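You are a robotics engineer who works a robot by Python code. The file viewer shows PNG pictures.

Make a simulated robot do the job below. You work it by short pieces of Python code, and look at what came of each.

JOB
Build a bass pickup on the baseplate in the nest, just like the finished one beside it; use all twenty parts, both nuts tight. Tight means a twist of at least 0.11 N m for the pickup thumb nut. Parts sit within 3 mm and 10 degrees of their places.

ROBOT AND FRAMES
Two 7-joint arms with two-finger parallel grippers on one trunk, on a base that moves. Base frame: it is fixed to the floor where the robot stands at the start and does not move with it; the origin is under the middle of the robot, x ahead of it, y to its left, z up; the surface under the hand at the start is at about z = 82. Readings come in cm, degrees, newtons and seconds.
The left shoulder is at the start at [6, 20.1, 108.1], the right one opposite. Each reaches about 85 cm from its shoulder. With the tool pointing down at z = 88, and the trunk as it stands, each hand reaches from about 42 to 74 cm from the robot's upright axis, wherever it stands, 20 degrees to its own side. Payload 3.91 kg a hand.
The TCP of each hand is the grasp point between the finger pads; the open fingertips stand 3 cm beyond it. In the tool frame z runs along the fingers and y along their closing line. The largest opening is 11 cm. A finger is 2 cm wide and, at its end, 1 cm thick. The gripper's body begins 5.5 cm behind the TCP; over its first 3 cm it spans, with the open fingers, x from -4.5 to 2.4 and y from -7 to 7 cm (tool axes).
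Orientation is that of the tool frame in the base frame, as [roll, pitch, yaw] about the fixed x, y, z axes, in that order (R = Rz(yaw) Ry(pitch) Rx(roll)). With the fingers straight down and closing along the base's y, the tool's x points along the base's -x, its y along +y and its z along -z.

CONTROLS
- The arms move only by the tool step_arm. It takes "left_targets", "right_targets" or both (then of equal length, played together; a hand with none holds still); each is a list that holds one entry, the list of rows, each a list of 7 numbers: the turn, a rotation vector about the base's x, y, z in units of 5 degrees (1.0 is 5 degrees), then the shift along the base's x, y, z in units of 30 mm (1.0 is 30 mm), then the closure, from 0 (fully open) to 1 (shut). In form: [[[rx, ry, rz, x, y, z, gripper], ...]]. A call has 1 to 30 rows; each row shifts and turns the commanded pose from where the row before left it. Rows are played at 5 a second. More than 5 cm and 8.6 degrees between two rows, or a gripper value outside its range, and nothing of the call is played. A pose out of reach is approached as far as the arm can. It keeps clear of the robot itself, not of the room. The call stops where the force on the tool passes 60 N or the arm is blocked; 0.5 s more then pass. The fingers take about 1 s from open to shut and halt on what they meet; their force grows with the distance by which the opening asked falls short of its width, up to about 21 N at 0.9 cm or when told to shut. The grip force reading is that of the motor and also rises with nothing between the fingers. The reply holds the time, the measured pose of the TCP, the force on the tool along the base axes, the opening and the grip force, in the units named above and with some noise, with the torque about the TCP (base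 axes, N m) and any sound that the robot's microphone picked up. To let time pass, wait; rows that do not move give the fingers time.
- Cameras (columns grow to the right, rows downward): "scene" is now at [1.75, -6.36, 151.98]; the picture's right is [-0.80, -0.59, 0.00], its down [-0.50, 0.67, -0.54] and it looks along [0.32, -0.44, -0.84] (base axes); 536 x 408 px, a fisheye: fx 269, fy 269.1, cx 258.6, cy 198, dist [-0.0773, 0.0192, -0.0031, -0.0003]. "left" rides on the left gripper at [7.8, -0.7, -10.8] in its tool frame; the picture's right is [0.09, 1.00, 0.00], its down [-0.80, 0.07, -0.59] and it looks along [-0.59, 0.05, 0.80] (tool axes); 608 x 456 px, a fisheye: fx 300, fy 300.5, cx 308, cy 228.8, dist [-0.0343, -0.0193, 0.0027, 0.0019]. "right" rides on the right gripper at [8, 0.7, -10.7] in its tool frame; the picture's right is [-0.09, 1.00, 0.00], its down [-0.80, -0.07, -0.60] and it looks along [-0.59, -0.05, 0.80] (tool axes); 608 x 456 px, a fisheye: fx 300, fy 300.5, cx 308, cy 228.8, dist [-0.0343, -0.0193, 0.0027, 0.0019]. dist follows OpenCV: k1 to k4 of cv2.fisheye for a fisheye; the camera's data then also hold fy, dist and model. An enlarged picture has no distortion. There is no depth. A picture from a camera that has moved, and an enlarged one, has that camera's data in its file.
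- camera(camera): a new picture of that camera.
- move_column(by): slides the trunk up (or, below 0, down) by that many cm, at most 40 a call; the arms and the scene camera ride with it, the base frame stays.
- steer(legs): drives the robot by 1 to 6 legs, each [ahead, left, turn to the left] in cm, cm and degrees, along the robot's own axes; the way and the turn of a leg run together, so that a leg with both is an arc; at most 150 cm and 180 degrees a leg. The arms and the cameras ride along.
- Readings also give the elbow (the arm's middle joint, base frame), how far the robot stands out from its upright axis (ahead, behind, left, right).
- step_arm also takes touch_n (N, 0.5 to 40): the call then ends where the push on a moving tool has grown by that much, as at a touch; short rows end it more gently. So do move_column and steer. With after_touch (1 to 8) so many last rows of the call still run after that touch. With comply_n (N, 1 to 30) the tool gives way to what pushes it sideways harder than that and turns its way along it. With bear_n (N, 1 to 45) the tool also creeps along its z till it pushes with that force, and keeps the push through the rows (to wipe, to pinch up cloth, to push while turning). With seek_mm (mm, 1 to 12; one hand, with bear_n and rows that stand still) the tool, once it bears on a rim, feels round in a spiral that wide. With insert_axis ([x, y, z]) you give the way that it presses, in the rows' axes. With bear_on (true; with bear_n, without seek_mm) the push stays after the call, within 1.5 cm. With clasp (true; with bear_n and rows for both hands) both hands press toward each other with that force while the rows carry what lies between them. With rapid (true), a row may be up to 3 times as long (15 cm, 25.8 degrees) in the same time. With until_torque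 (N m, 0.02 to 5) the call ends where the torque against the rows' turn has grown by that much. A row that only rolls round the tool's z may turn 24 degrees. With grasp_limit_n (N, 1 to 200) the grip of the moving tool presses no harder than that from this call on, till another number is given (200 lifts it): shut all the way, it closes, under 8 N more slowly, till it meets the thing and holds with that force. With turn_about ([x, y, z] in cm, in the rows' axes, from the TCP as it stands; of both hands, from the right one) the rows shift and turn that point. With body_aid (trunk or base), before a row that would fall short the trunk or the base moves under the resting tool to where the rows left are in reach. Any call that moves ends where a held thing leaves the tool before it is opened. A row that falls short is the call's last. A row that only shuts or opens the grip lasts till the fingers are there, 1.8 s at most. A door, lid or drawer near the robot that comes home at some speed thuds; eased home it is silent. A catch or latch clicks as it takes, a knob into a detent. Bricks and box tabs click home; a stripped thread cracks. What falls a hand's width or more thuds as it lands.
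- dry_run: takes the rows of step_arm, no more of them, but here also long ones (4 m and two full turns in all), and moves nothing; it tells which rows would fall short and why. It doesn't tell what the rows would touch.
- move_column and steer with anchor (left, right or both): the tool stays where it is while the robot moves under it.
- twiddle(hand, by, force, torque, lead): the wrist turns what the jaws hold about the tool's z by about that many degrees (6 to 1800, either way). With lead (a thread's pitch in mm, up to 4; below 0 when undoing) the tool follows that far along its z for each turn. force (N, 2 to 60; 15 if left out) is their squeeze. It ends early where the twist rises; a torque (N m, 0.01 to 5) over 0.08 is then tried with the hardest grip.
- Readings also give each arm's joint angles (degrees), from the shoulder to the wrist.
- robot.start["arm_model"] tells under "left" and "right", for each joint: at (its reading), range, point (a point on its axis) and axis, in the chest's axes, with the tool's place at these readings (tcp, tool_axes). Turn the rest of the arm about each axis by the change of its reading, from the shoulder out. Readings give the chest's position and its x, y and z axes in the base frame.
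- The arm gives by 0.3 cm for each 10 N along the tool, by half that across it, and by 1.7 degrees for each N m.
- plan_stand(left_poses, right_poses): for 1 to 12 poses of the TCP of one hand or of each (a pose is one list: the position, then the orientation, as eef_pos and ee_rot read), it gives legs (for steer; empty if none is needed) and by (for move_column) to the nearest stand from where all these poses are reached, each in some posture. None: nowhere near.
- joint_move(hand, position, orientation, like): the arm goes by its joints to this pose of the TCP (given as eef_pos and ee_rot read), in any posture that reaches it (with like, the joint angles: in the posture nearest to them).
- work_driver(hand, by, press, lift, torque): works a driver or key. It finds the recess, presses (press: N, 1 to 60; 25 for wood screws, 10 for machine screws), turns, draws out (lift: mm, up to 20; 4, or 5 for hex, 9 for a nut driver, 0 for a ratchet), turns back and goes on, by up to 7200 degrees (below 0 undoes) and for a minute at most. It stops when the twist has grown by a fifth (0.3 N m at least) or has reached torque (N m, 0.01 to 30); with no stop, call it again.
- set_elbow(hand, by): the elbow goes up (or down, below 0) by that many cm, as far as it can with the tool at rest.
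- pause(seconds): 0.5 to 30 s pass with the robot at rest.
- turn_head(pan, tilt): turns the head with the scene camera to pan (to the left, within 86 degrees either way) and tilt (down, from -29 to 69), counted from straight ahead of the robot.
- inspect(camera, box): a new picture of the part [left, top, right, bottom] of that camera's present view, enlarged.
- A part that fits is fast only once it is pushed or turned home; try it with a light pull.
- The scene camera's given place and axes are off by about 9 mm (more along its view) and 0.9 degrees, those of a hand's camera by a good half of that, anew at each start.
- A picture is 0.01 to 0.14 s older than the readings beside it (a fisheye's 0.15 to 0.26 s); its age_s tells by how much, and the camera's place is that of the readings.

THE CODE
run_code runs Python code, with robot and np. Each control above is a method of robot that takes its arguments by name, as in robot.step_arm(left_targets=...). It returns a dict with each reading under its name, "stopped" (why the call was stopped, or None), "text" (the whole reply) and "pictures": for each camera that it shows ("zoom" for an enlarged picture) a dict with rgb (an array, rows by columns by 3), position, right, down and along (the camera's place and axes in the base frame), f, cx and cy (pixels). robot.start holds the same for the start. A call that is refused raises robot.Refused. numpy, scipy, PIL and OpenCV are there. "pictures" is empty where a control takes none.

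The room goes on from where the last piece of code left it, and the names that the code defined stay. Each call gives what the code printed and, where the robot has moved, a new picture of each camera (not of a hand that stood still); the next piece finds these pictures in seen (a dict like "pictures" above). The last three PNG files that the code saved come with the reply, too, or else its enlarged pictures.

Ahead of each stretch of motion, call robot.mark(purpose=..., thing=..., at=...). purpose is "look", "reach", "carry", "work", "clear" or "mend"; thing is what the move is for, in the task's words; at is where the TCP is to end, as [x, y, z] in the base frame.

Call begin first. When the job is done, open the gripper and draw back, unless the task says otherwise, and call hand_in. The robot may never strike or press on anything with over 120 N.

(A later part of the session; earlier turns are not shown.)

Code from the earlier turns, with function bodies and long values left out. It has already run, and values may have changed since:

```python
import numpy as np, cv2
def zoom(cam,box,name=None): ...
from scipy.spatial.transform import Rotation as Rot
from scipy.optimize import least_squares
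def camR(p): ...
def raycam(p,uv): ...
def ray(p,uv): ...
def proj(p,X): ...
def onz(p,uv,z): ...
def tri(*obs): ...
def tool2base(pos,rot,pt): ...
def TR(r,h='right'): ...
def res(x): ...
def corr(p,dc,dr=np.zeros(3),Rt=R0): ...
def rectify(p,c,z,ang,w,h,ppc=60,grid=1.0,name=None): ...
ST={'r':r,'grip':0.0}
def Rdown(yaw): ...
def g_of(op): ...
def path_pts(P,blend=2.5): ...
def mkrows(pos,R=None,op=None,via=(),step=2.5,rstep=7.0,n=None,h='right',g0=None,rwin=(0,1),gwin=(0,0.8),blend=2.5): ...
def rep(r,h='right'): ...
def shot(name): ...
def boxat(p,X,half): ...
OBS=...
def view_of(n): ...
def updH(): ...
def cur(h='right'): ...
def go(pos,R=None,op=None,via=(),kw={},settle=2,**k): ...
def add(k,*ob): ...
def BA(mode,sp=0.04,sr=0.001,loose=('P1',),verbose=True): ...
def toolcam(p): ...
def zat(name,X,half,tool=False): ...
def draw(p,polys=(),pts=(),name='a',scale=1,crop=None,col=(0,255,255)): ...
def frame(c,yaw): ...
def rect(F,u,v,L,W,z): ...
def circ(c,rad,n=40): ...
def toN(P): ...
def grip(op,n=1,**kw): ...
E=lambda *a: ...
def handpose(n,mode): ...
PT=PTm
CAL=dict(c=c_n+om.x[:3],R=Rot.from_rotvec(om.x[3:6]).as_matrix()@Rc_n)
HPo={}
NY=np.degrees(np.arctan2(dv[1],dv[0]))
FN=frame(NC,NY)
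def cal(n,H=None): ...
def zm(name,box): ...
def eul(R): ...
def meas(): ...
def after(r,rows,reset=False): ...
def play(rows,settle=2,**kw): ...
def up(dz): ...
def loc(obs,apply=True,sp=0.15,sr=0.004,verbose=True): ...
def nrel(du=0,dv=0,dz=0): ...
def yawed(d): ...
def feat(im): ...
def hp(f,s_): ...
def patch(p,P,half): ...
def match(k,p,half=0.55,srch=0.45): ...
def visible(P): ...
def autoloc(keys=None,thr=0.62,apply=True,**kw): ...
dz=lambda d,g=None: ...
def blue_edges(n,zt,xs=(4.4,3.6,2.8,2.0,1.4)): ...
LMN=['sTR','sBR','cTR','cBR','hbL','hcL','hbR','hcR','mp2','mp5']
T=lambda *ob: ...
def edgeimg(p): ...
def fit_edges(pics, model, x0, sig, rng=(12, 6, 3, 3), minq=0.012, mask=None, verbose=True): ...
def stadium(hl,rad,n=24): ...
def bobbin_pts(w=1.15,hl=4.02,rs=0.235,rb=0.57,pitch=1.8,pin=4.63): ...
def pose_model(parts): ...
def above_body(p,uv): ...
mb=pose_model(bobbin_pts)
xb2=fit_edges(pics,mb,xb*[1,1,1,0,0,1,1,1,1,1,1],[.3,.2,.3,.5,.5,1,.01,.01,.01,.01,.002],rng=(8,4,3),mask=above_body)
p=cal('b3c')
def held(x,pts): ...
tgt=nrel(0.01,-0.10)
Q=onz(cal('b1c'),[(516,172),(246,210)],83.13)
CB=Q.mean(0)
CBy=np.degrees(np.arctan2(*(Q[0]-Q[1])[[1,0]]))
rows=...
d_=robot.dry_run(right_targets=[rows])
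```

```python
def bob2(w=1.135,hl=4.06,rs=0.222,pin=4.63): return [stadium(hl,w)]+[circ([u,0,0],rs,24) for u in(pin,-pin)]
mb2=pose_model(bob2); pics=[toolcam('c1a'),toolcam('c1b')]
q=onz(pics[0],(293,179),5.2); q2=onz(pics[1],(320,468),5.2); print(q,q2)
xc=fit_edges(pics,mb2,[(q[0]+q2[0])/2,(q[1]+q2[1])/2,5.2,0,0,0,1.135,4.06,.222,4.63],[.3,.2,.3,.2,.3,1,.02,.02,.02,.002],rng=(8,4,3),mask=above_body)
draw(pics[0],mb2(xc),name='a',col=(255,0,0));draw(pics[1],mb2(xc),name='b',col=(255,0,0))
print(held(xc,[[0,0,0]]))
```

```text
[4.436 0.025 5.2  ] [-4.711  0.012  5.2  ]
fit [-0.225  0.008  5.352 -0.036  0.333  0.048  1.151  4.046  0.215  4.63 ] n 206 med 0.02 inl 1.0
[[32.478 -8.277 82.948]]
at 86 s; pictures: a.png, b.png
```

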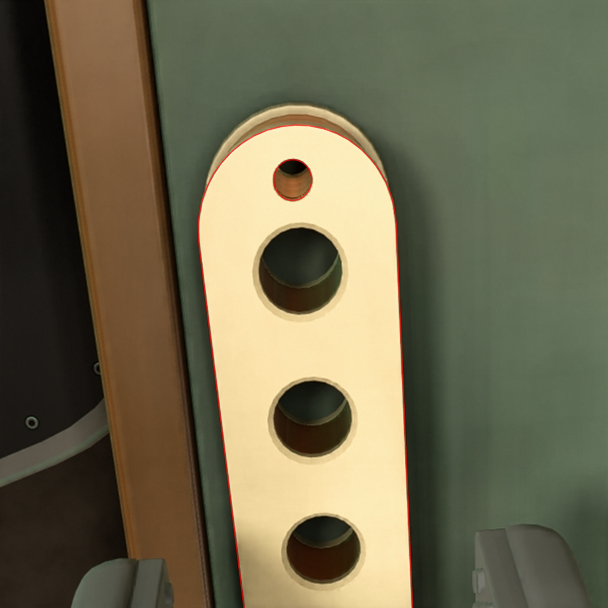

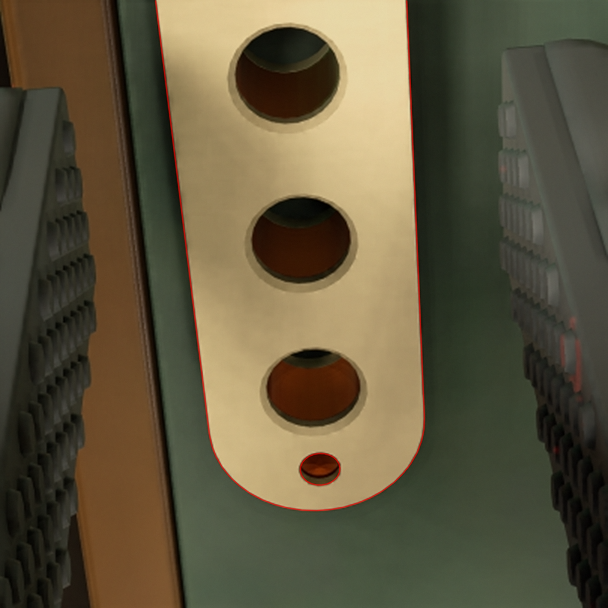

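```python
C_=held(xc,[[0,0,0]])[0]
r=go([C_[0],C_[1],C_[2]+2.68],None,op=2.9,step=0.9)
r=grip(0,grasp_limit_n=10)
zat('c2a',[3.8,0,2.7],45,tool=True);zat('c2b',[-2,0,2.7],45,tool=True)
pics=[toolcam('c2a'),toolcam('c2b')]
def bob3(w=1.15,hl=4.046,rs=0.215,rb=0.557): return bobbin_pts(w,hl,rs,rb)
mb3=pose_model(bob3)
xc2=fit_edges(pics,mb3,[0,0,2.68,0,0,0,1.15,4.046,.215,.557],[.3,.2,.3,.2,.3,1,.003,.005,.01,.01],rng=(8,4,3,2),mask=above_body)
draw(pics[0],mb3(xc2),name='a',col=(255,0,0));draw(pics[1],mb3(xc2),name='b',col=(255,0,0))
```

```text
t 87.1 pos [32.4, -8.22, 85.73] rot [-179.9, 0.1, 73.2] F [0.17, 0.22, 0.47] T [0.01, -0.03, 0.03] open 2.95 gf 0.0 stop None []
  H [32.478 -8.277 85.628] [180.      0.     72.951] meas-H [-0.045  0.001  0.12 ] [-0.111  0.211  0.223] nest [45.374 -9.608 85.628]
t 88.3 pos [32.35, -8.18, 85.72] rot [-179.6, 0.3, 73.1] F [-0.18, 0.17, 0.14] T [0.02, -0.01, 0.02] open 2.28 gf 8.3 stop None []
  H [32.478 -8.277 85.628] [180.      0.     72.951] meas-H [-0.186  0.04   0.07 ] [-0.214  0.444  0.097] nest [45.374 -9.608 85.628]
fit [ 0.109 -0.006  2.513  0.004  0.905  0.065  1.14   4.049  0.219  0.552] n 295 med 0.33 inl 0.93
at 88 s; pictures: scene, right, a.png, b.png
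```

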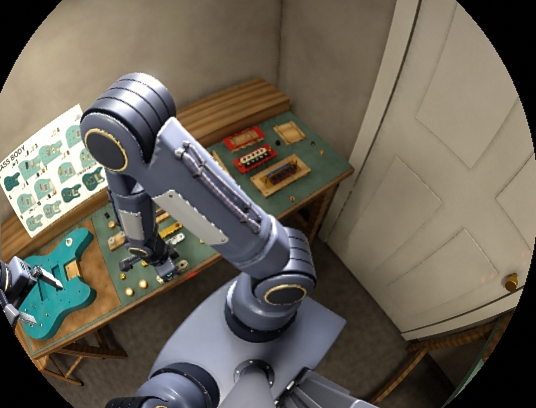

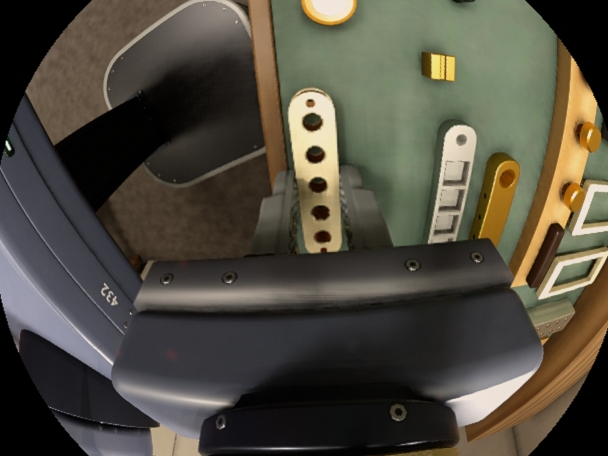

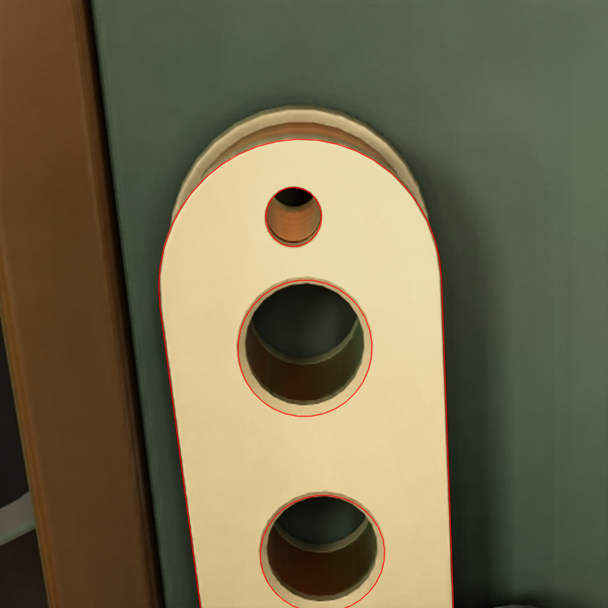

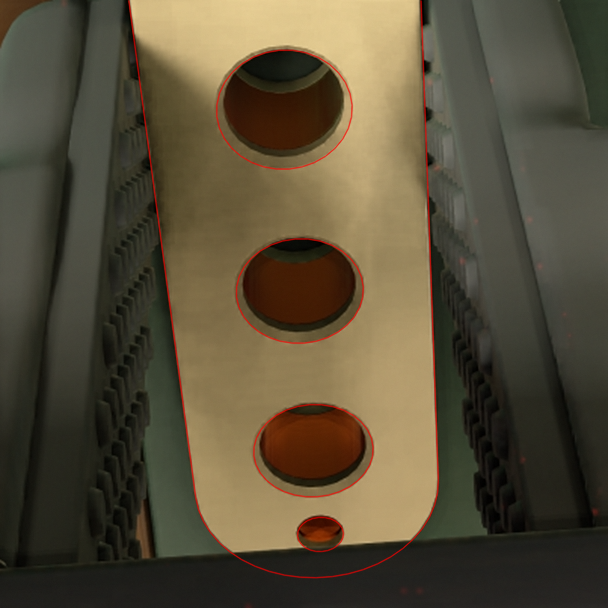

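```python
xc2=fit_edges(pics,mb2,[0,0,2.68,0,0,0,1.15,4.046,.215,4.63],[.3,.2,.3,.2,.3,1,.003,.005,.01,.002],rng=(8,4,3,2),mask=above_body)
robot.mark(purpose='carry',thing='cream bobbin',at=FN([0,1.2,88.1]).tolist())
r=go(FN([-0.03,1.2,89.45]),NY,via=[up(6),FN([1.0,1.2,92.3])],step=2.4,rwin=(0.12,0.85),blend=2)
autoloc(LMN)
zat('c3a',[3.8,0,2.7],45,tool=True);zat('c3b',[-2,0,2.7],45,tool=True);zat('c3c',FN([4.5,0,85]),60)
pics=[toolcam('c3a'),toolcam('c3b')]
xc3=fit_edges(pics,mb2,xc2,[.3,.2,.3,.2,.3,1,.003,.005,.01,.002],rng=(8,4,3,2),mask=above_body)
zat('c3d',FN([-2.5,-1.2,85]),45);zat('c3e',FN([3.5,-1.2,85]),45)
draw(cal('c3c'),name='a');draw(cal('c3d'),name='b');draw(pics[1],mb2(xc3),name='c',col=(255,0,0))
```

```text
fit [ 0.065 -0.009  2.64  -0.026  0.155  0.055  1.15   4.047  0.219  4.63 ] n 155 med 0.04 inl 0.99
t 95.2 pos [28.53, -54.65, 89.5] rot [-179.7, 0.1, 72.2] F [0.14, 0.13, -0.9] T [0.03, 0.0, 0.0] open 2.29 gf 8.3 stop None []
  H [ 28.552 -54.784  89.45 ] [180.      0.     71.785] meas-H [-0.013  0.113 -0.018] [-0.019  0.248  0.351] nest [-0.03  1.2  89.45]
sTR:0.72 sBR:0.63 cTR:0.80 cBR:0.84 hbL:0.83 hcL:0.87 hbR:0.99 hcR:0.96 mp2:0.84 mp5:0.97
loc d [-0.005  0.101 -0.003] [ 0.005 -0.049  0.164] res [ 0.4  2.1 -0.1 -0.4 -1.1 -0.6  3.9 -1.6  0.8  0.1  0.3 -0.6 -0.4 -0.3 -0.2 -0.7 -1.5  3.  -0.7  0.4] -> nest [ 0.064  1.164 89.447] [179.955  -0.02   71.95 ]
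fit [ 0.083 -0.011  2.634 -0.024  0.078  0.09   1.151  4.063  0.211  4.63 ] n 153 med 0.44 inl 0.99
at 95 s; pictures: scene, right, a.png, b.png, c.png
```

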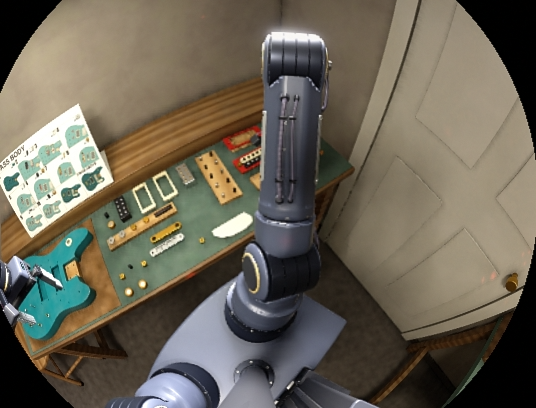

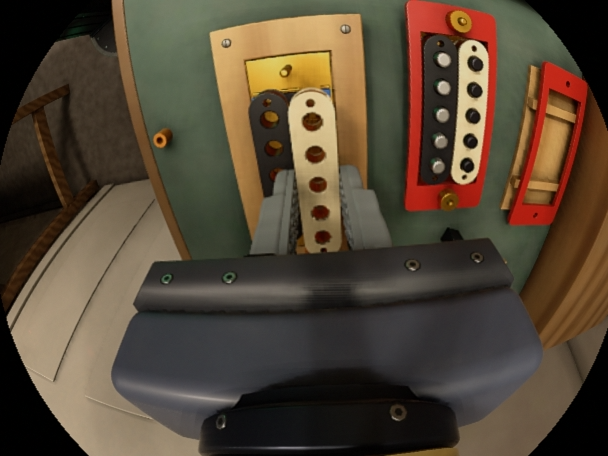

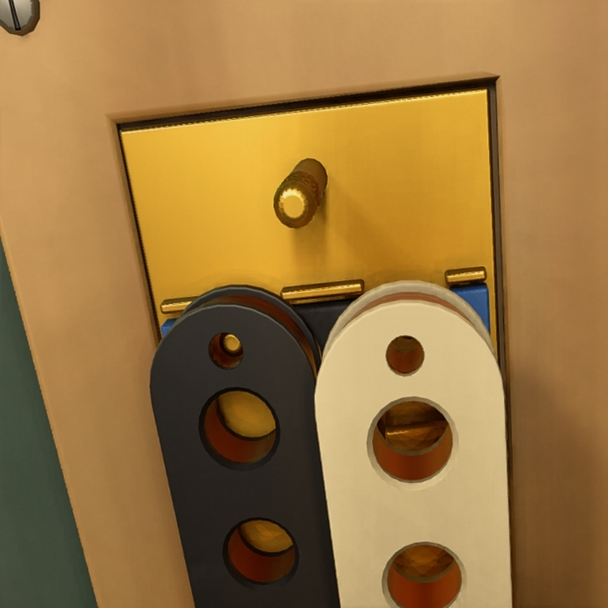

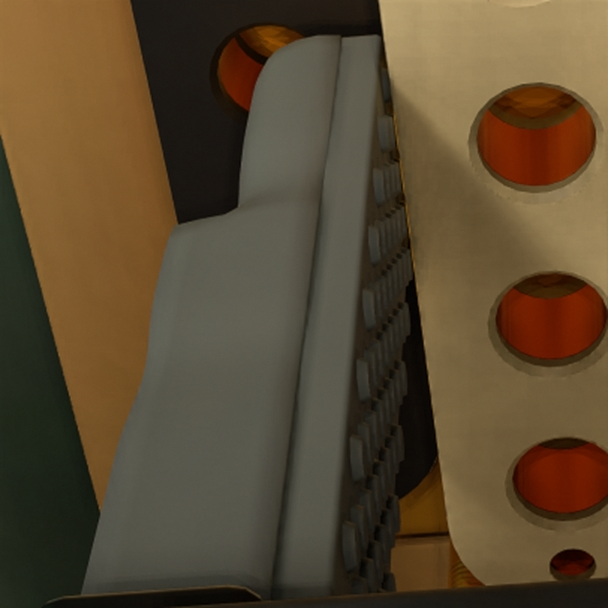

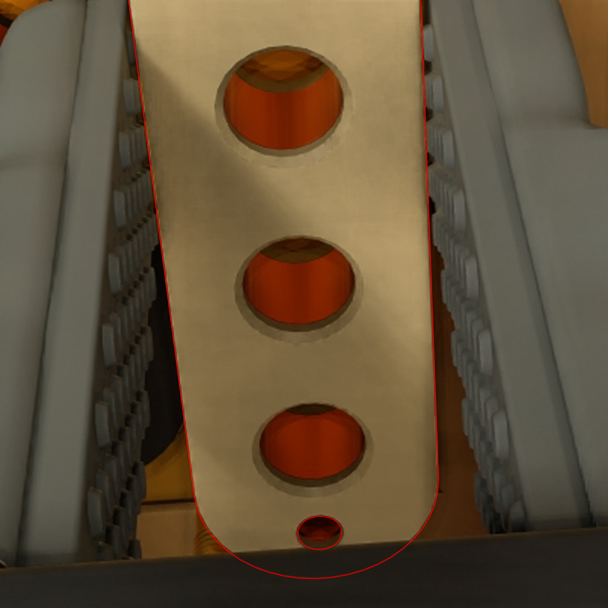

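```python
p=cal('c3c')
print('stud',toN(onz(p,(291,204),85.8)),'pinRn',toN(onz(p,(231,343),84.4)))
print('ribs',toN(onz(p,[(282,297),(364,290),(446,278),(487,274),(161,309)],83.2)))
print('black hole',toN(onz(p,(226,350),85.0)),'big',toN(onz(p,[(239.5,428),(260.5,553)],85.0)),'edge',toN(onz(p,[(150,390),(181,600)],85.0)),toN(onz(cal('c3d'),[(131,2),(177,222)],85.0)))
print('plate corners',toN(onz(p,[(121,128),(487,88)],82.95)),'plate edge',toN(onz(p,[(156,300),(496,270)],82.95)))
print('holes',toN(held(xc3,[[4.63,0,1.55],[-4.63,0,1.55]])))
zat('c3f',FN([-5.3,-0.5,84.5]),20)
```

```text
stud [ 6.319 -0.048 85.8  ] pinRn [ 4.607 -1.24  84.4  ]
ribs [[ 4.904 -0.589 83.2  ]
 [ 4.884  0.591 83.2  ]
 [ 4.929  1.766 83.2  ]
 [ 4.925  2.348 83.2  ]
 [ 4.911 -2.35  83.2  ]]
black hole [ 4.648 -1.228 85.   ] big [[ 3.643 -1.225 85.   ]
 [ 1.856 -1.229 85.   ]] edge [[ 4.247 -2.341 85.   ]
 [ 1.243 -2.542 85.   ]] [[ 0.898 -2.351 85.   ]
 [-1.375 -2.356 85.   ]]
plate corners [[ 7.11  -2.457 82.95 ]
 [ 7.092  2.463 82.95 ]] plate edge [[ 4.994 -2.448 82.95 ]
 [ 4.922  2.492 82.95 ]]
holes [[ 4.78   1.151 85.271]
 [-4.48   1.163 85.255]]
at 95 s; pictures: 461_zoom.png
```

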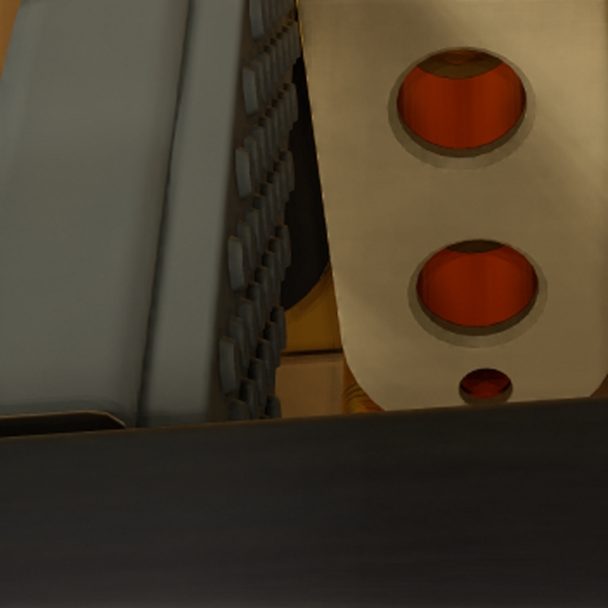

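```python
tgt=nrel(-0.155,0.04)
rows=mkrows([tgt[0],tgt[1],89.33],yawed(-0.05),n=2)+[dz(-0.08),dz(-0.15),dz(-0.2),dz(-0.2),dz(-0.2),dz(-0.2),dz(-0.15),dz(-0.1)]
r=play(rows,settle=4,touch_n=6)
H=autoloc(LMN,apply=False)
zat('c3a',[3.8,0,2.7],45,tool=True);zat('c3b',[-2,0,2.7],45,tool=True);zat('c3c',FN([4.5,0,85]),60)
pics=[toolcam('c3a'),toolcam('c3b')]
xc4=fit_edges(pics,mb2,xc3,[.3,.2,.3,.2,.3,1,.003,.005,.01,.002],rng=(8,4,3,2),mask=above_body)
```

```text
t 98.1 pos [28.41, -54.72, 88.31] rot [-179.6, 0.1, 71.6] F [0.57, -1.78, 0.56] T [-0.05, 0.01, 0.06] open 2.29 gf 8.9 stop None []
  H [ 28.536 -54.843  88.05 ] [179.955  -0.02   71.9  ] meas-H [-0.09   0.04   0.211] [-0.031  0.358 -0.294] nest [-0.091  1.204 88.05 ]
sTR:0.72 sBR:0.63 cTR:0.83 cBR:0.83 hbL:0.81 hcL:0.85 hbR:0.98 hcR:0.94 mp2:0.83 mp5:0.97
loc d [-0.042  0.047  0.155] [-0.055 -0.04  -0.366] res [ 0.5  1.9  0.  -0.3 -1.5 -0.6  3.8 -2.2  1.4  0.3 -0.1 -0.4 -0.5 -0.4 -0.4 -0.2 -2.   2.7 -0.5  0.1] -> nest [-0.059  1.149 88.205] [179.9     0.02   71.534]
fit [ 0.077 -0.01   2.65  -0.025 -0.004  0.047  1.151  4.064  0.208  4.629] n 153 med 0.43 inl 0.99
at 98 s; pictures: scene, right, 474_zoom.png, 475_zoom.png, 476_zoom.png
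```

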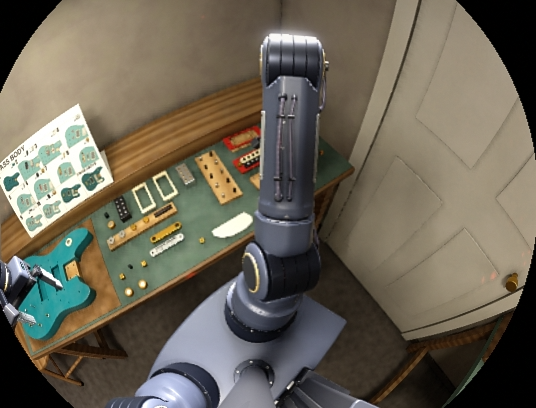

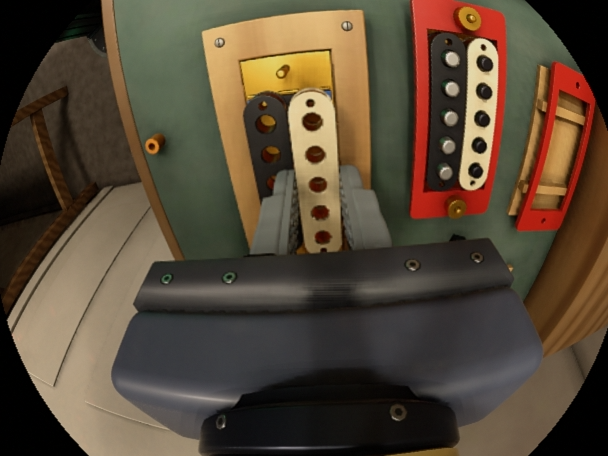

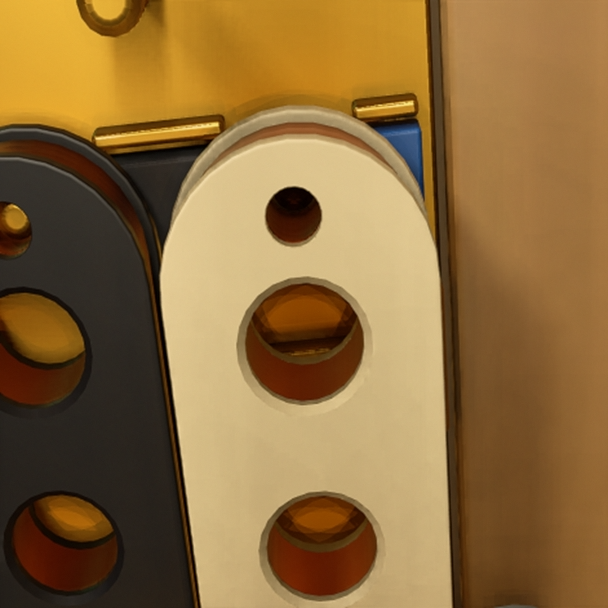

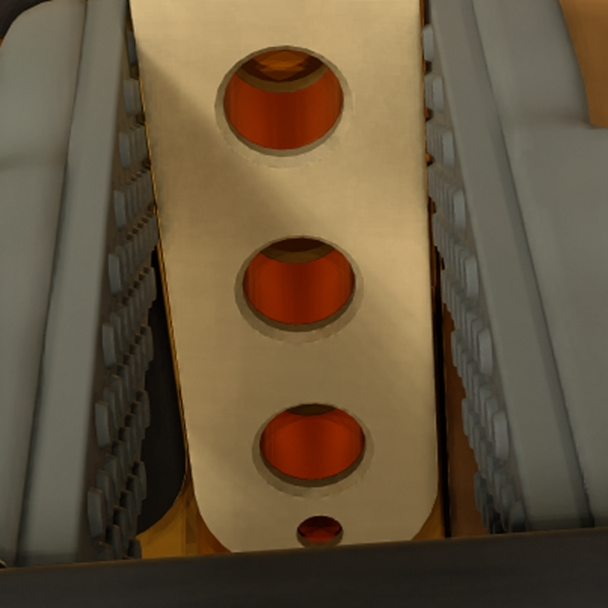

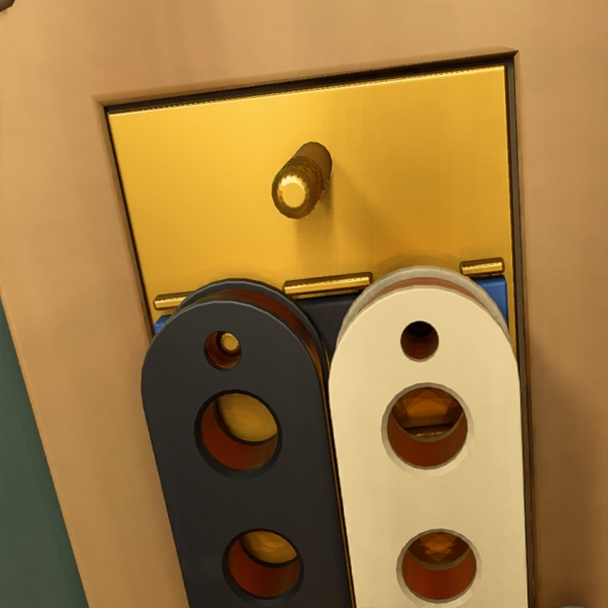

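```python
r=play(mkrows(nrel(-0.02,0.0,-0.14),None,n=2),settle=2,touch_n=6)
robot.mark(purpose='clear',thing='cream bobbin',at=up(3).tolist())
r=grip(3.0,settle=3)
H=autoloc(LMN,apply=False)
zat('c4a',[3.8,0,3],45,tool=True);zat('c4b',[-2,0,3],45,tool=True);zat('c4c',FN([4.5,0,85]),60)
pics=[cal('c4a',H),cal('c4b',H)]
xw=fit_edges(pics,mb2,[*FN([0,1.2,85.0]),0,0,NY,1.15,4.046,.215,4.63],[.3,.3,.3,.2,.3,1,.003,.005,.01,.002],rng=(8,4,3,2),mask=above_body); print(toN(xw[:3]))
```

```text
t 99.1 pos [28.42, -54.73, 88.3] rot [-179.6, 0.0, 71.7] F [0.92, 0.21, 5.11] T [0.02, 0.02, 0.01] open 2.29 gf 8.9 stop None []
  H [ 28.53  -54.862  87.91 ] [179.955  -0.02   71.9  ] meas-H [-0.088  0.09   0.301] [ 0.083  0.413 -0.214] nest [-0.111  1.204 87.91 ]
t 100.9 pos [28.49, -54.84, 88.27] rot [-179.6, -0.2, 71.7] F [0.17, 0.07, 0.07] T [-0.03, -0.02, 0.01] open 3.0 gf 0.1 stop None []
  H [ 28.53  -54.862  87.91 ] [179.955  -0.02   71.9  ] meas-H [-0.02   0.067  0.314] [ 0.32   0.394 -0.214] nest [-0.111  1.204 87.91 ]
sTR:0.71 sBR:0.63 cTR:0.84 cBR:0.84 hbL:0.81 hcL:0.86 hbR:0.97 hcR:0.93 mp2:0.83 mp5:0.95
loc d [-0.085  0.037  0.31 ] [ 0.189  0.026 -0.3  ] res [ 0.2  1.8  0.4 -0.2 -1.6 -0.3  4.1 -2.   1.1  0.3 -0.3 -0.7 -0.3 -0.6 -0.2 -0.3 -1.8  3.  -0.5  0.1] -> nest [-0.103  1.112 88.22 ] [-179.961   -0.192   71.599]
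fit [ 28.544 -54.744  84.858  -0.045   0.407  72.029   1.152   4.041   0.215   4.63 ] n 183 med 0.05 inl 1.0
[ 0.006  1.181 84.858]
at 101 s; pictures: scene, right, 492_zoom.png, 493_zoom.png, 494_zoom.png
```

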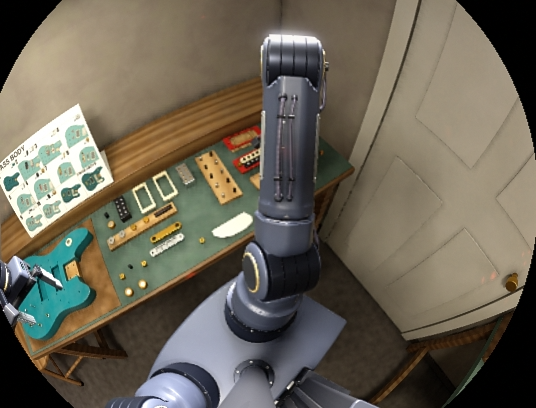

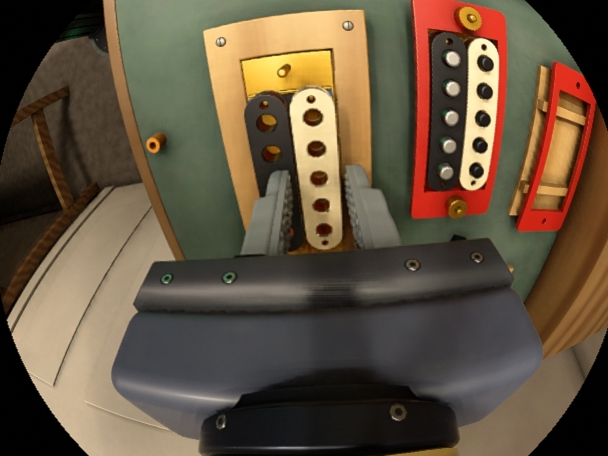

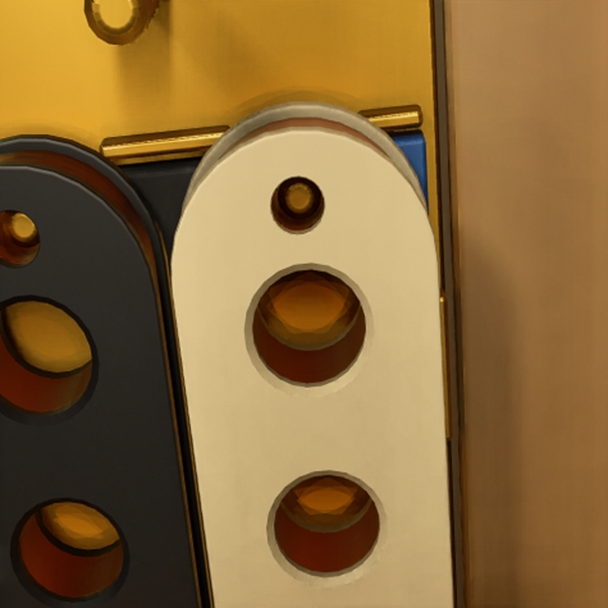

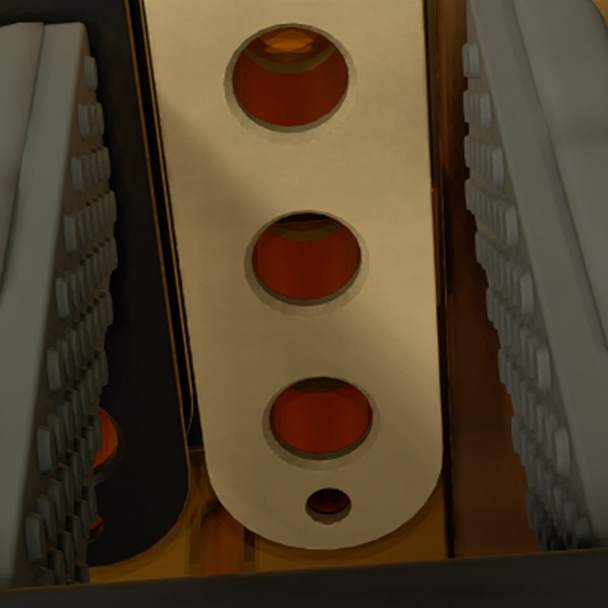

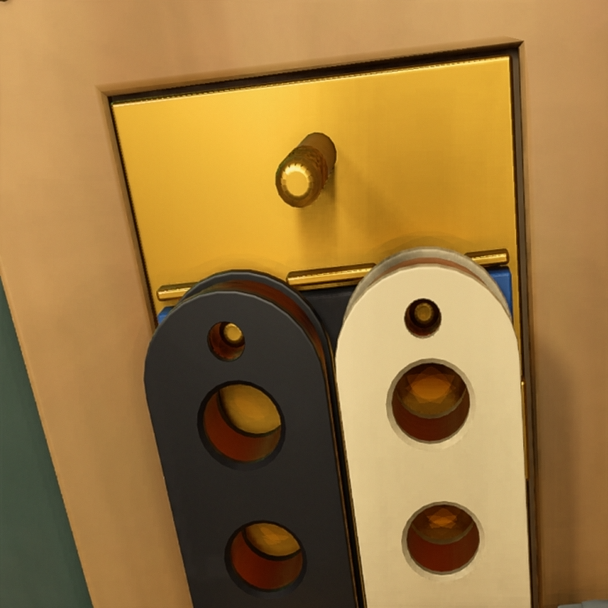

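```python
FO=[('fingL',(488,272),-1,-1,11.01),('fingL',(445,121),1,-1,11.01),('fingR',(80,309),-1,1,11.01),('fingR',(99,174),1,1,11.01),
('P2fing',(125,202),1,-1,4.5),('P2fing',(454,173),1,1,4.5),('P2b',(337,82),1,-1,4.5),('P3b',(229,210),1,-1,2.61),('P3b',(437,193),1,1,2.61),
('g1a',(216,253),1,-1,1.68),('g1a',(376,239),1,1,1.68),('g1c',(288,435),1,-1,.49),('g1c',(338,430),1,1,.49),('h5d',(229,334),1,-1,1.3),('h5d',(383,318),1,1,1.3),
('b1a',(180,381),1,-1,3.98),('b1a',(416,360),1,1,3.98),('c1b',(63,87),1,-1,3.5),('c1b',(501,47),1,1,3.5)]
def fr_(x): return np.concatenate([proj(toolcam(n),[x[0]+sx*x[3],x[1]+sy*(op/2+x[4]),x[2]])[0]-uv for n,uv,sx,sy,op in FO])
of=least_squares(fr_,[0,0,3,1,0]); print(of.x,of.fun.round(1))
zat('c4d',FN([3,-1.2,85]),55)
xk=fit_edges([cal('c4d',H),cal('c4b',H)],mb,[*FN([0,-1.2,84.9]),0,0,NY,1.15,4.046,.215,.557,1.8],[.3,.3,.3,.2,.3,1,.003,.005,.01,.01,.002],rng=(6,4,3,2),mask=above_body); print(toN(xk[:3]))
draw(cal('c4d',H),mb(xk),name='a');draw(cal('c4b',H),mb(xk),name='b')
```

```text
[-0.123 -0.005  3.249  0.996  0.08 ] [ 2.7 -0.2 -1.2 -1.1  0.5 -0.6  0.1 -0.5  0.1 -0.3 -1.2 -0.3 -0.  -0.6 -0.7  0.7 -0.7 -0.7 -1.2 -0.6 -0.3 -0.8 -0.   0.1 -1.2  0.8  1.4 -1.1 -0.9  1.5  0.6
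  0.   0.1  0.2 -1.3  0.6  2.6  1.6]
fit [ 26.235 -54.043  84.753  -0.095   0.593  72.267   1.189   3.999   0.209   0.536   1.789] n 280 med 0.66 inl 0.86
[-0.05  -1.233 84.753]
at 101 s; pictures: a.png, b.png
```

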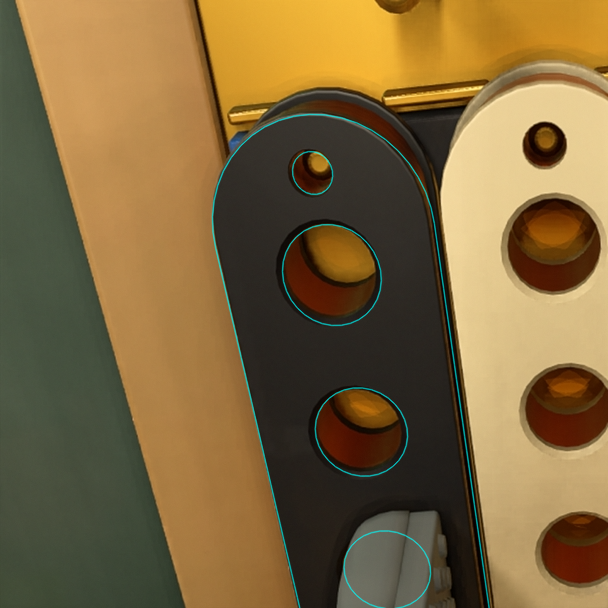

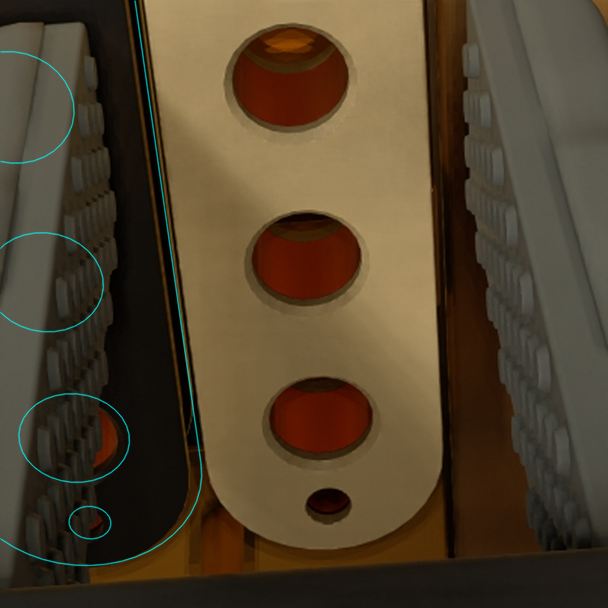

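```python
sh=np.array([of.x[0],of.x[1],0]); CAL['c']=CAL['c']-sh
for n in list(HPo): t,R=HPo[n]; HPo[n]=(t+R.apply(sh),R)
t,R=ST['H']; ST['H']=(t+R.apply(sh),R); TIP=3.25
def above_body(p,uv):
    tc=dict(toolcam(p)); d=raycam(tc,uv)@CAL['R'].T
    return (-d[:,0]/d[:,2])<0.862
ST['H']=(ST['H'][0],E(180,0,71.8))
robot.mark(purpose='reach',thing='black pole piece 1',at=[35.0,-39.74,87.2])
r=go([35.0,-39.74,89.0],NY,op=2.2,via=[up(3.2),[34.5,-41,91]],step=2.0,gwin=(0.2,0.8),blend=1.5)
zat('r1a',[35.8,-38,84],70);zat('r1b',[42,-40.5,84],70);zat('r1c',[50,-44,84],60)
for n in('r1a','r1b','r1c'): print(n,{k:proj(cal(n),PT[k])[0].round(0).tolist() for k in ['p%d'%i for i in range(10)] if (abs(proj(cal(n),PT[k])[0]-304)<304).all()})
```

```text
t 104.2 pos [34.98, -39.52, 89.06] rot [-179.6, 0.2, 71.7] F [0.12, 0.09, -0.26] T [-0.01, 0.02, -0.01] open 2.31 gf 0.1 stop None []
  H [ 35.   -39.74  89.  ] [180.      0.     71.785] meas-H [-0.006  0.158  0.06 ] [-0.114  0.383 -0.107] nest [16.276  2.623 89.   ]
r1a {'p0': [295.0, 479.0], 'p1': [296.0, 214.0], 'p2': [578.0, 474.0]}
r1b {'p2': [113.0, 480.0], 'p3': [146.0, 271.0], 'p4': [340.0, 475.0], 'p5': [410.0, 265.0], 'p6': [569.0, 470.0]}
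r1c {'p5': [22.0, 306.0], 'p6': [120.0, 432.0], 'p7': [185.0, 302.0], 'p8': [261.0, 430.0], 'p9': [351.0, 297.0]}
at 104 s; pictures: scene, right, 499_zoom.png, 500_zoom.png, 501_zoom.png
```

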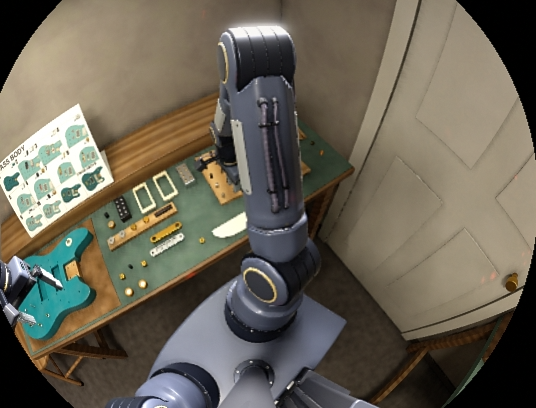

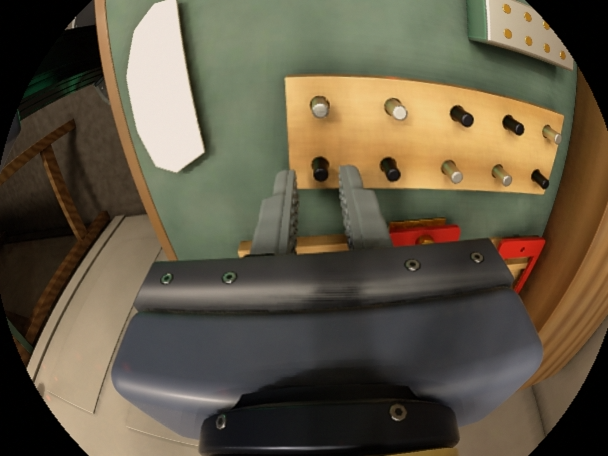

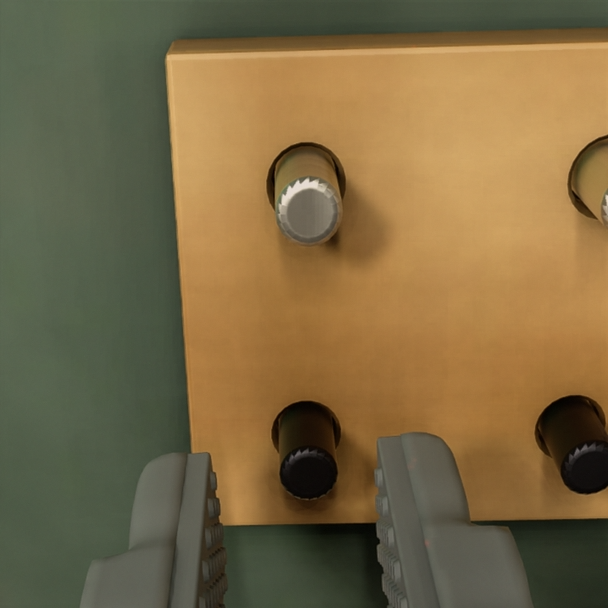

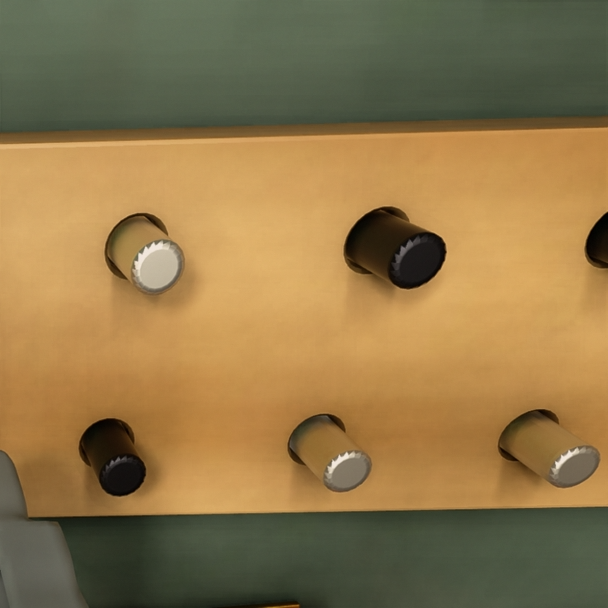

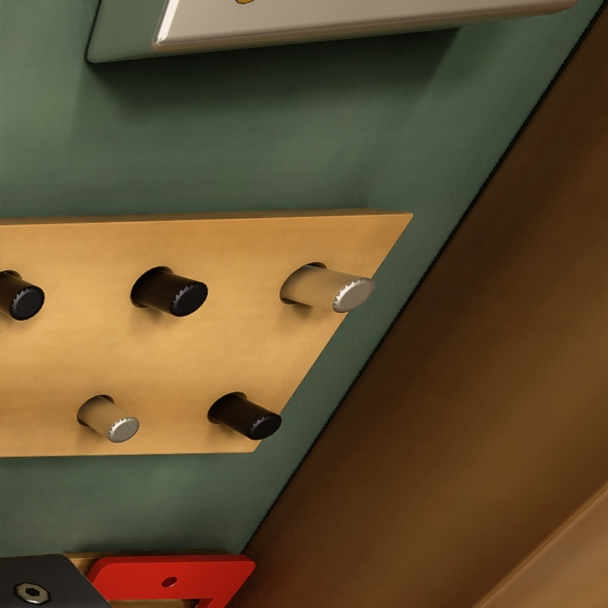

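```python
RO={'p0':[('r1a',(308,476)),('b1e',(156,190))],'p1':[('r1a',(309,213)),('b1e',(396,194))],'p2':[('r1b',(123,476)),('b1e',(258,414))],'p3':[('r1b',(159,268)),('b1e',(467,415))],'p4':[('r1b',(349,472))],'p5':[('r1b',(420,261)),('r1c',(28,302))],'p6':[('r1b',(578,468)),('r1c',(125,430))],'p7':[('r1c',(190,299))],'p8':[('r1c',(266,427))],'p9':[('r1c',(355,296))]}
for k in RO: RO[k]+=OBS[k][:2]
RO['rkA']=[('r1a',(167,56)),('b1e',(512,45)),('rack0',(386,185)),('P1rack',(355,98))]
RO['rkB']=[('r1c',(413,213)),('P1rack',(350,556)),('rack0',(198,571))]
RO['rkC']=[('r1c',(252,452)),('P1rack',(217,596)),('rack0',(66,539))]
ks=list(RO); grp=lambda n:{'r1':0,'b1':1,'ra':2,'P1':3}[n[:2]]
def rr(x):
    D=x[:24].reshape(4,6); X=x[24:].reshape(-1,3); out=[]
    for k,P in zip(ks,X):
        for n,uv in RO[k]:
            d=D[grp(n)]; t,R=HPo[n]; out+=list(proj(cal(n,(t+d[:3],Rot.from_rotvec(d[3:])*R)),P)[0]-uv)
    w=np.array([1,1,.3,.3])[:,None]
    return np.r_[out,(D[:,:3]/w).ravel()/0.1,(D[:,3:]/w).ravel()/0.004,(X[:10,2]-X[:10,2].mean())/0.01,(X[10:,2]-X[10:,2].mean())/0.01]
X0=np.array([tri(*[(cal(n),uv) for n,uv in RO[k]])[0] for k in ks])
orr=least_squares(rr,np.r_[np.zeros(24),X0.ravel()],loss='soft_l1',f_scale=2)
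D=orr.x[:24].reshape(4,6); print(np.c_[D[:,:3],np.degrees(D[:,3:])], np.abs(orr.fun).max())
for k,P in zip(ks,orr.x[24:].reshape(-1,3)): PT[k]=P; print(k,P,toN(P))
t,R=ST['H']; ST['H']=(t+D[0,:3],Rot.from_rotvec(D[0,3:])*R)
for n in('r1a','r1b','r1c','now'): HPo[n]=ST['H']
for k in ks: OBS[k]=RO[k]
print(ST['H'][0],eul(ST['H'][1]))
```

```text
[[-0.134  0.121 -0.021  0.185 -0.281 -0.048]
 [ 0.    -0.075 -0.043 -0.013  0.115  0.176]
 [ 0.005  0.003  0.009  0.002 -0.012 -0.007]
 [ 0.005 -0.006 -0.003 -0.014  0.018 -0.009]] 2.111602371062645
p0 [ 35.04  -39.72   84.662] [16.307  2.654 84.662]
p1 [ 36.57  -36.038  84.668] [20.283  2.957 84.668]
p2 [ 39.204 -41.422  84.662] [15.992  7.142 84.662]
p3 [ 40.717 -37.745  84.664] [19.958  7.43  84.664]
p4 [ 43.375 -43.159  84.663] [15.646 11.646 84.663]
p5 [ 44.907 -39.454  84.662] [19.644 11.943 84.662]
p6 [ 47.57  -44.897  84.665] [15.307 16.175 84.665]
p7 [ 49.074 -41.189  84.662] [19.299 16.445 84.662]
p8 [ 51.731 -46.617  84.663] [14.973 20.664 84.663]
p9 [ 53.28  -42.924  84.665] [18.966 20.982 84.665]
rkA [ 35.458 -33.65   83.084] [22.204  1.154 83.084]
rkB [ 55.766 -42.014  83.085] [20.607 23.059 83.085]
rkC [ 52.86  -48.987  83.085] [13.075 22.478 83.085]
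[ 34.866 -39.619  88.979] [179.791  -0.264  71.738]
at 104 s; pictures: none, as the robot has not moved
```

```python
GZ=84.66-0.7+TIP
r=go([PT['p0'][0],PT['p0'][1],GZ],NY,op=1.9,n=3)
zat('q0',[0,0,3],40,tool=True)
r=grip(0,grasp_limit_n=10)
zat('q1',[0,0,3],40,tool=True)
robot.mark(purpose='carry',thing='black pole piece 1',at=FN([-3.6,1.2,88.3]).tolist())
r=go(FN([-3.6,1.18,90.5]),NY,via=[up(4.7),FN([-3.0,1.2,92.0])],step=2.2,blend=1.5)
autoloc(LMN)
zat('q2',[0,0,4],45,tool=True)
```

```text
t 105.3 pos [35.13, -39.58, 87.42] rot [-179.6, 0.2, 71.7] F [-0.23, -0.31, -0.1] T [0.0, -0.05, -0.03] open 2.0 gf 0.0 stop None []
  H [ 35.04 -39.72  87.21] [-180.       0.      71.785] meas-H [0.004 0.053 0.178] [-0.076  0.352 -0.076] nest [16.307  2.654 87.21 ]
t 107.1 pos [35.12, -39.56, 87.36] rot [-179.5, 0.6, 71.7] F [-0.11, 0.12, 0.2] T [0.01, 0.03, 0.0] open 0.83 gf 13.8 stop None []
  H [ 35.04 -39.72  87.21] [-180.       0.      71.785] meas-H [0.081 0.101 0.194] [-0.466  0.61  -0.117] nest [16.307  2.654 87.21 ]
t 110.6 pos [27.37, -58.22, 90.52] rot [-179.5, 0.6, 71.7] F [0.26, -0.18, -0.26] T [-0.04, -0.01, -0.02] open 0.83 gf 13.5 stop None []
  H [ 27.417 -58.169  90.5  ] [-180.       0.      71.785] meas-H [ 0.035 -0.11   0.066] [-0.49   0.666 -0.105] nest [-3.6   1.18 90.5 ]
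cTR:0.82 hbL:0.97 hcL:0.97 mp2:0.95
loc d [-0.003 -0.159  0.011] [-0.051 -0.047 -0.237] res [ 0.1 -0.4  0.9 -0.2  0.3 -0.2 -1.7  0.8] -> nest [-3.752  1.227 90.511] [179.939   0.033  71.548]
at 111 s; pictures: scene, right, 513_zoom.png, 514_zoom.png, 515_zoom.png
```

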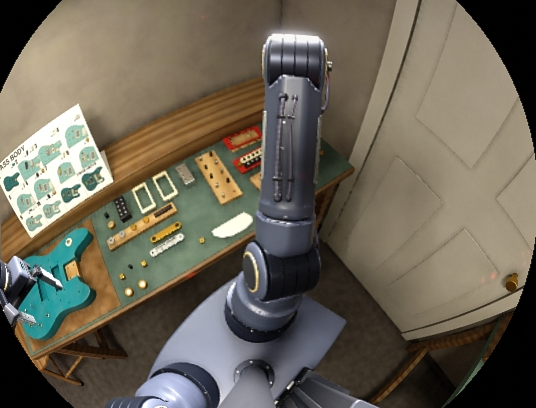

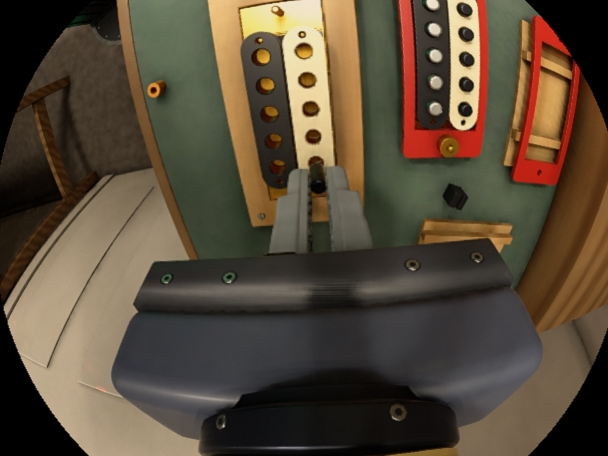

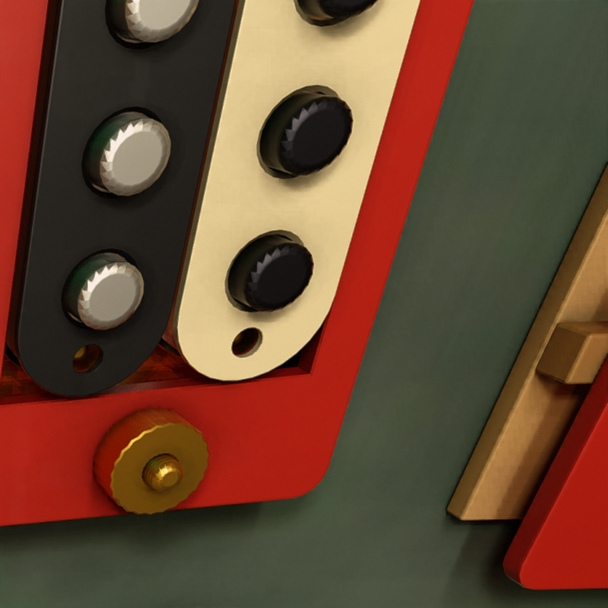

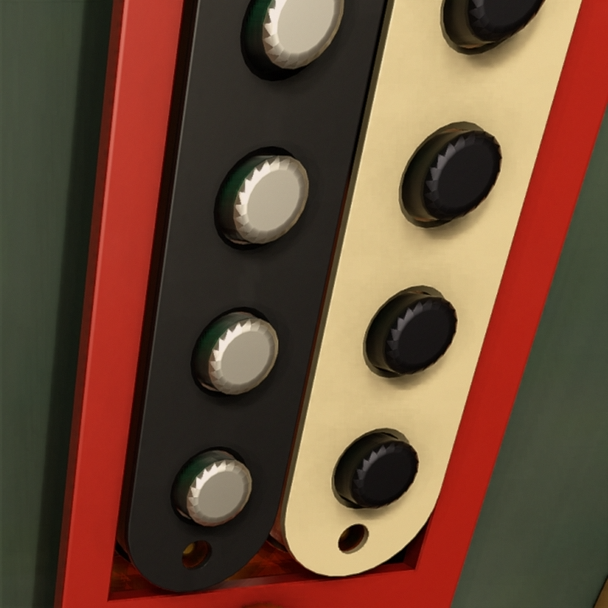

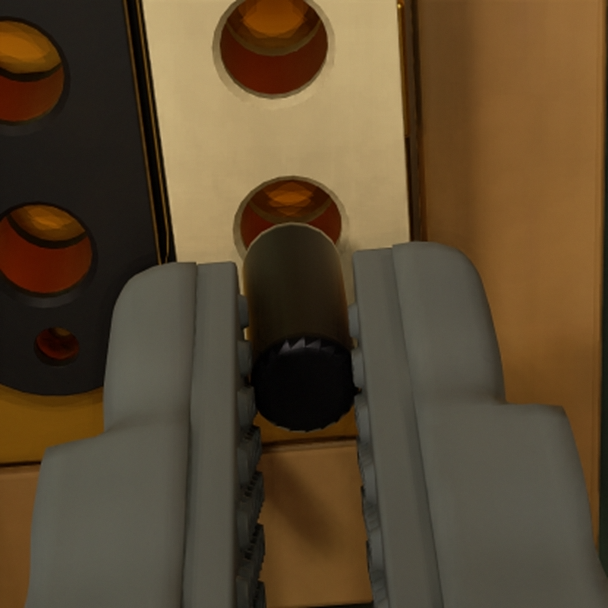

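```python
def bob4(w=1.15,hl=4.046,rs=0.215,ri=0.5,di=0.06,pitch=1.8,pin=4.63):
    return [stadium(hl,w)]+[circ([u,0,0],rs,24) for u in(pin,-pin)]+[circ([k*pitch,0,di],ri,32) for k in range(-2,3)]
pics=[toolcam('c1a'),toolcam('c1b')]
x0=np.r_[xc[:3]-sh,xc[3:6],1.15,4.046,.215,.49,.06,1.8]
xg=fit_edges(pics,pose_model(bob4),x0,[.1,.1,.1,.2,.3,1,.003,.005,.01,.03,.05,.02],rng=(4,3,2,2),mask=above_body)
draw(pics[0],pose_model(bob4)(xg),name='a',col=(255,0,0))
def pole_pts(r=0.475,L=2.53,ch=0.07):
    a=np.linspace(-1.3,1.3,24); front=np.c_[r*np.cos(a),r*np.sin(a),0*a+L-ch]
    a2=np.linspace(np.pi-1.2,np.pi+1.2,20); back=np.c_[r*np.cos(a2),r*np.sin(a2),0*a2+ch]
    zz=np.linspace(0.7,L-0.2,14)
    return [front,back,np.c_[0*zz,0*zz+r,zz],np.c_[0*zz,0*zz-r,zz]]
zat('q3',[0,0,3.8],25,tool=True)
mp=pose_model(pole_pts)
draw(toolcam('q3'),mp([0,0,2.55,0,0,0])+[circ([0,0,2.55],.4)],name='b')
draw(toolcam('q0'),[circ([0,0,2.55],.4),circ([0,0,2.62],.475)],name='c')
```

```text
fit [-0.104  0.013  5.358 -0.054  0.293  0.057  1.151  4.046  0.215  0.489  0.064  1.803] n 398 med 0.01 inl 1.0
at 111 s; pictures: a.png, b.png, c.png
```

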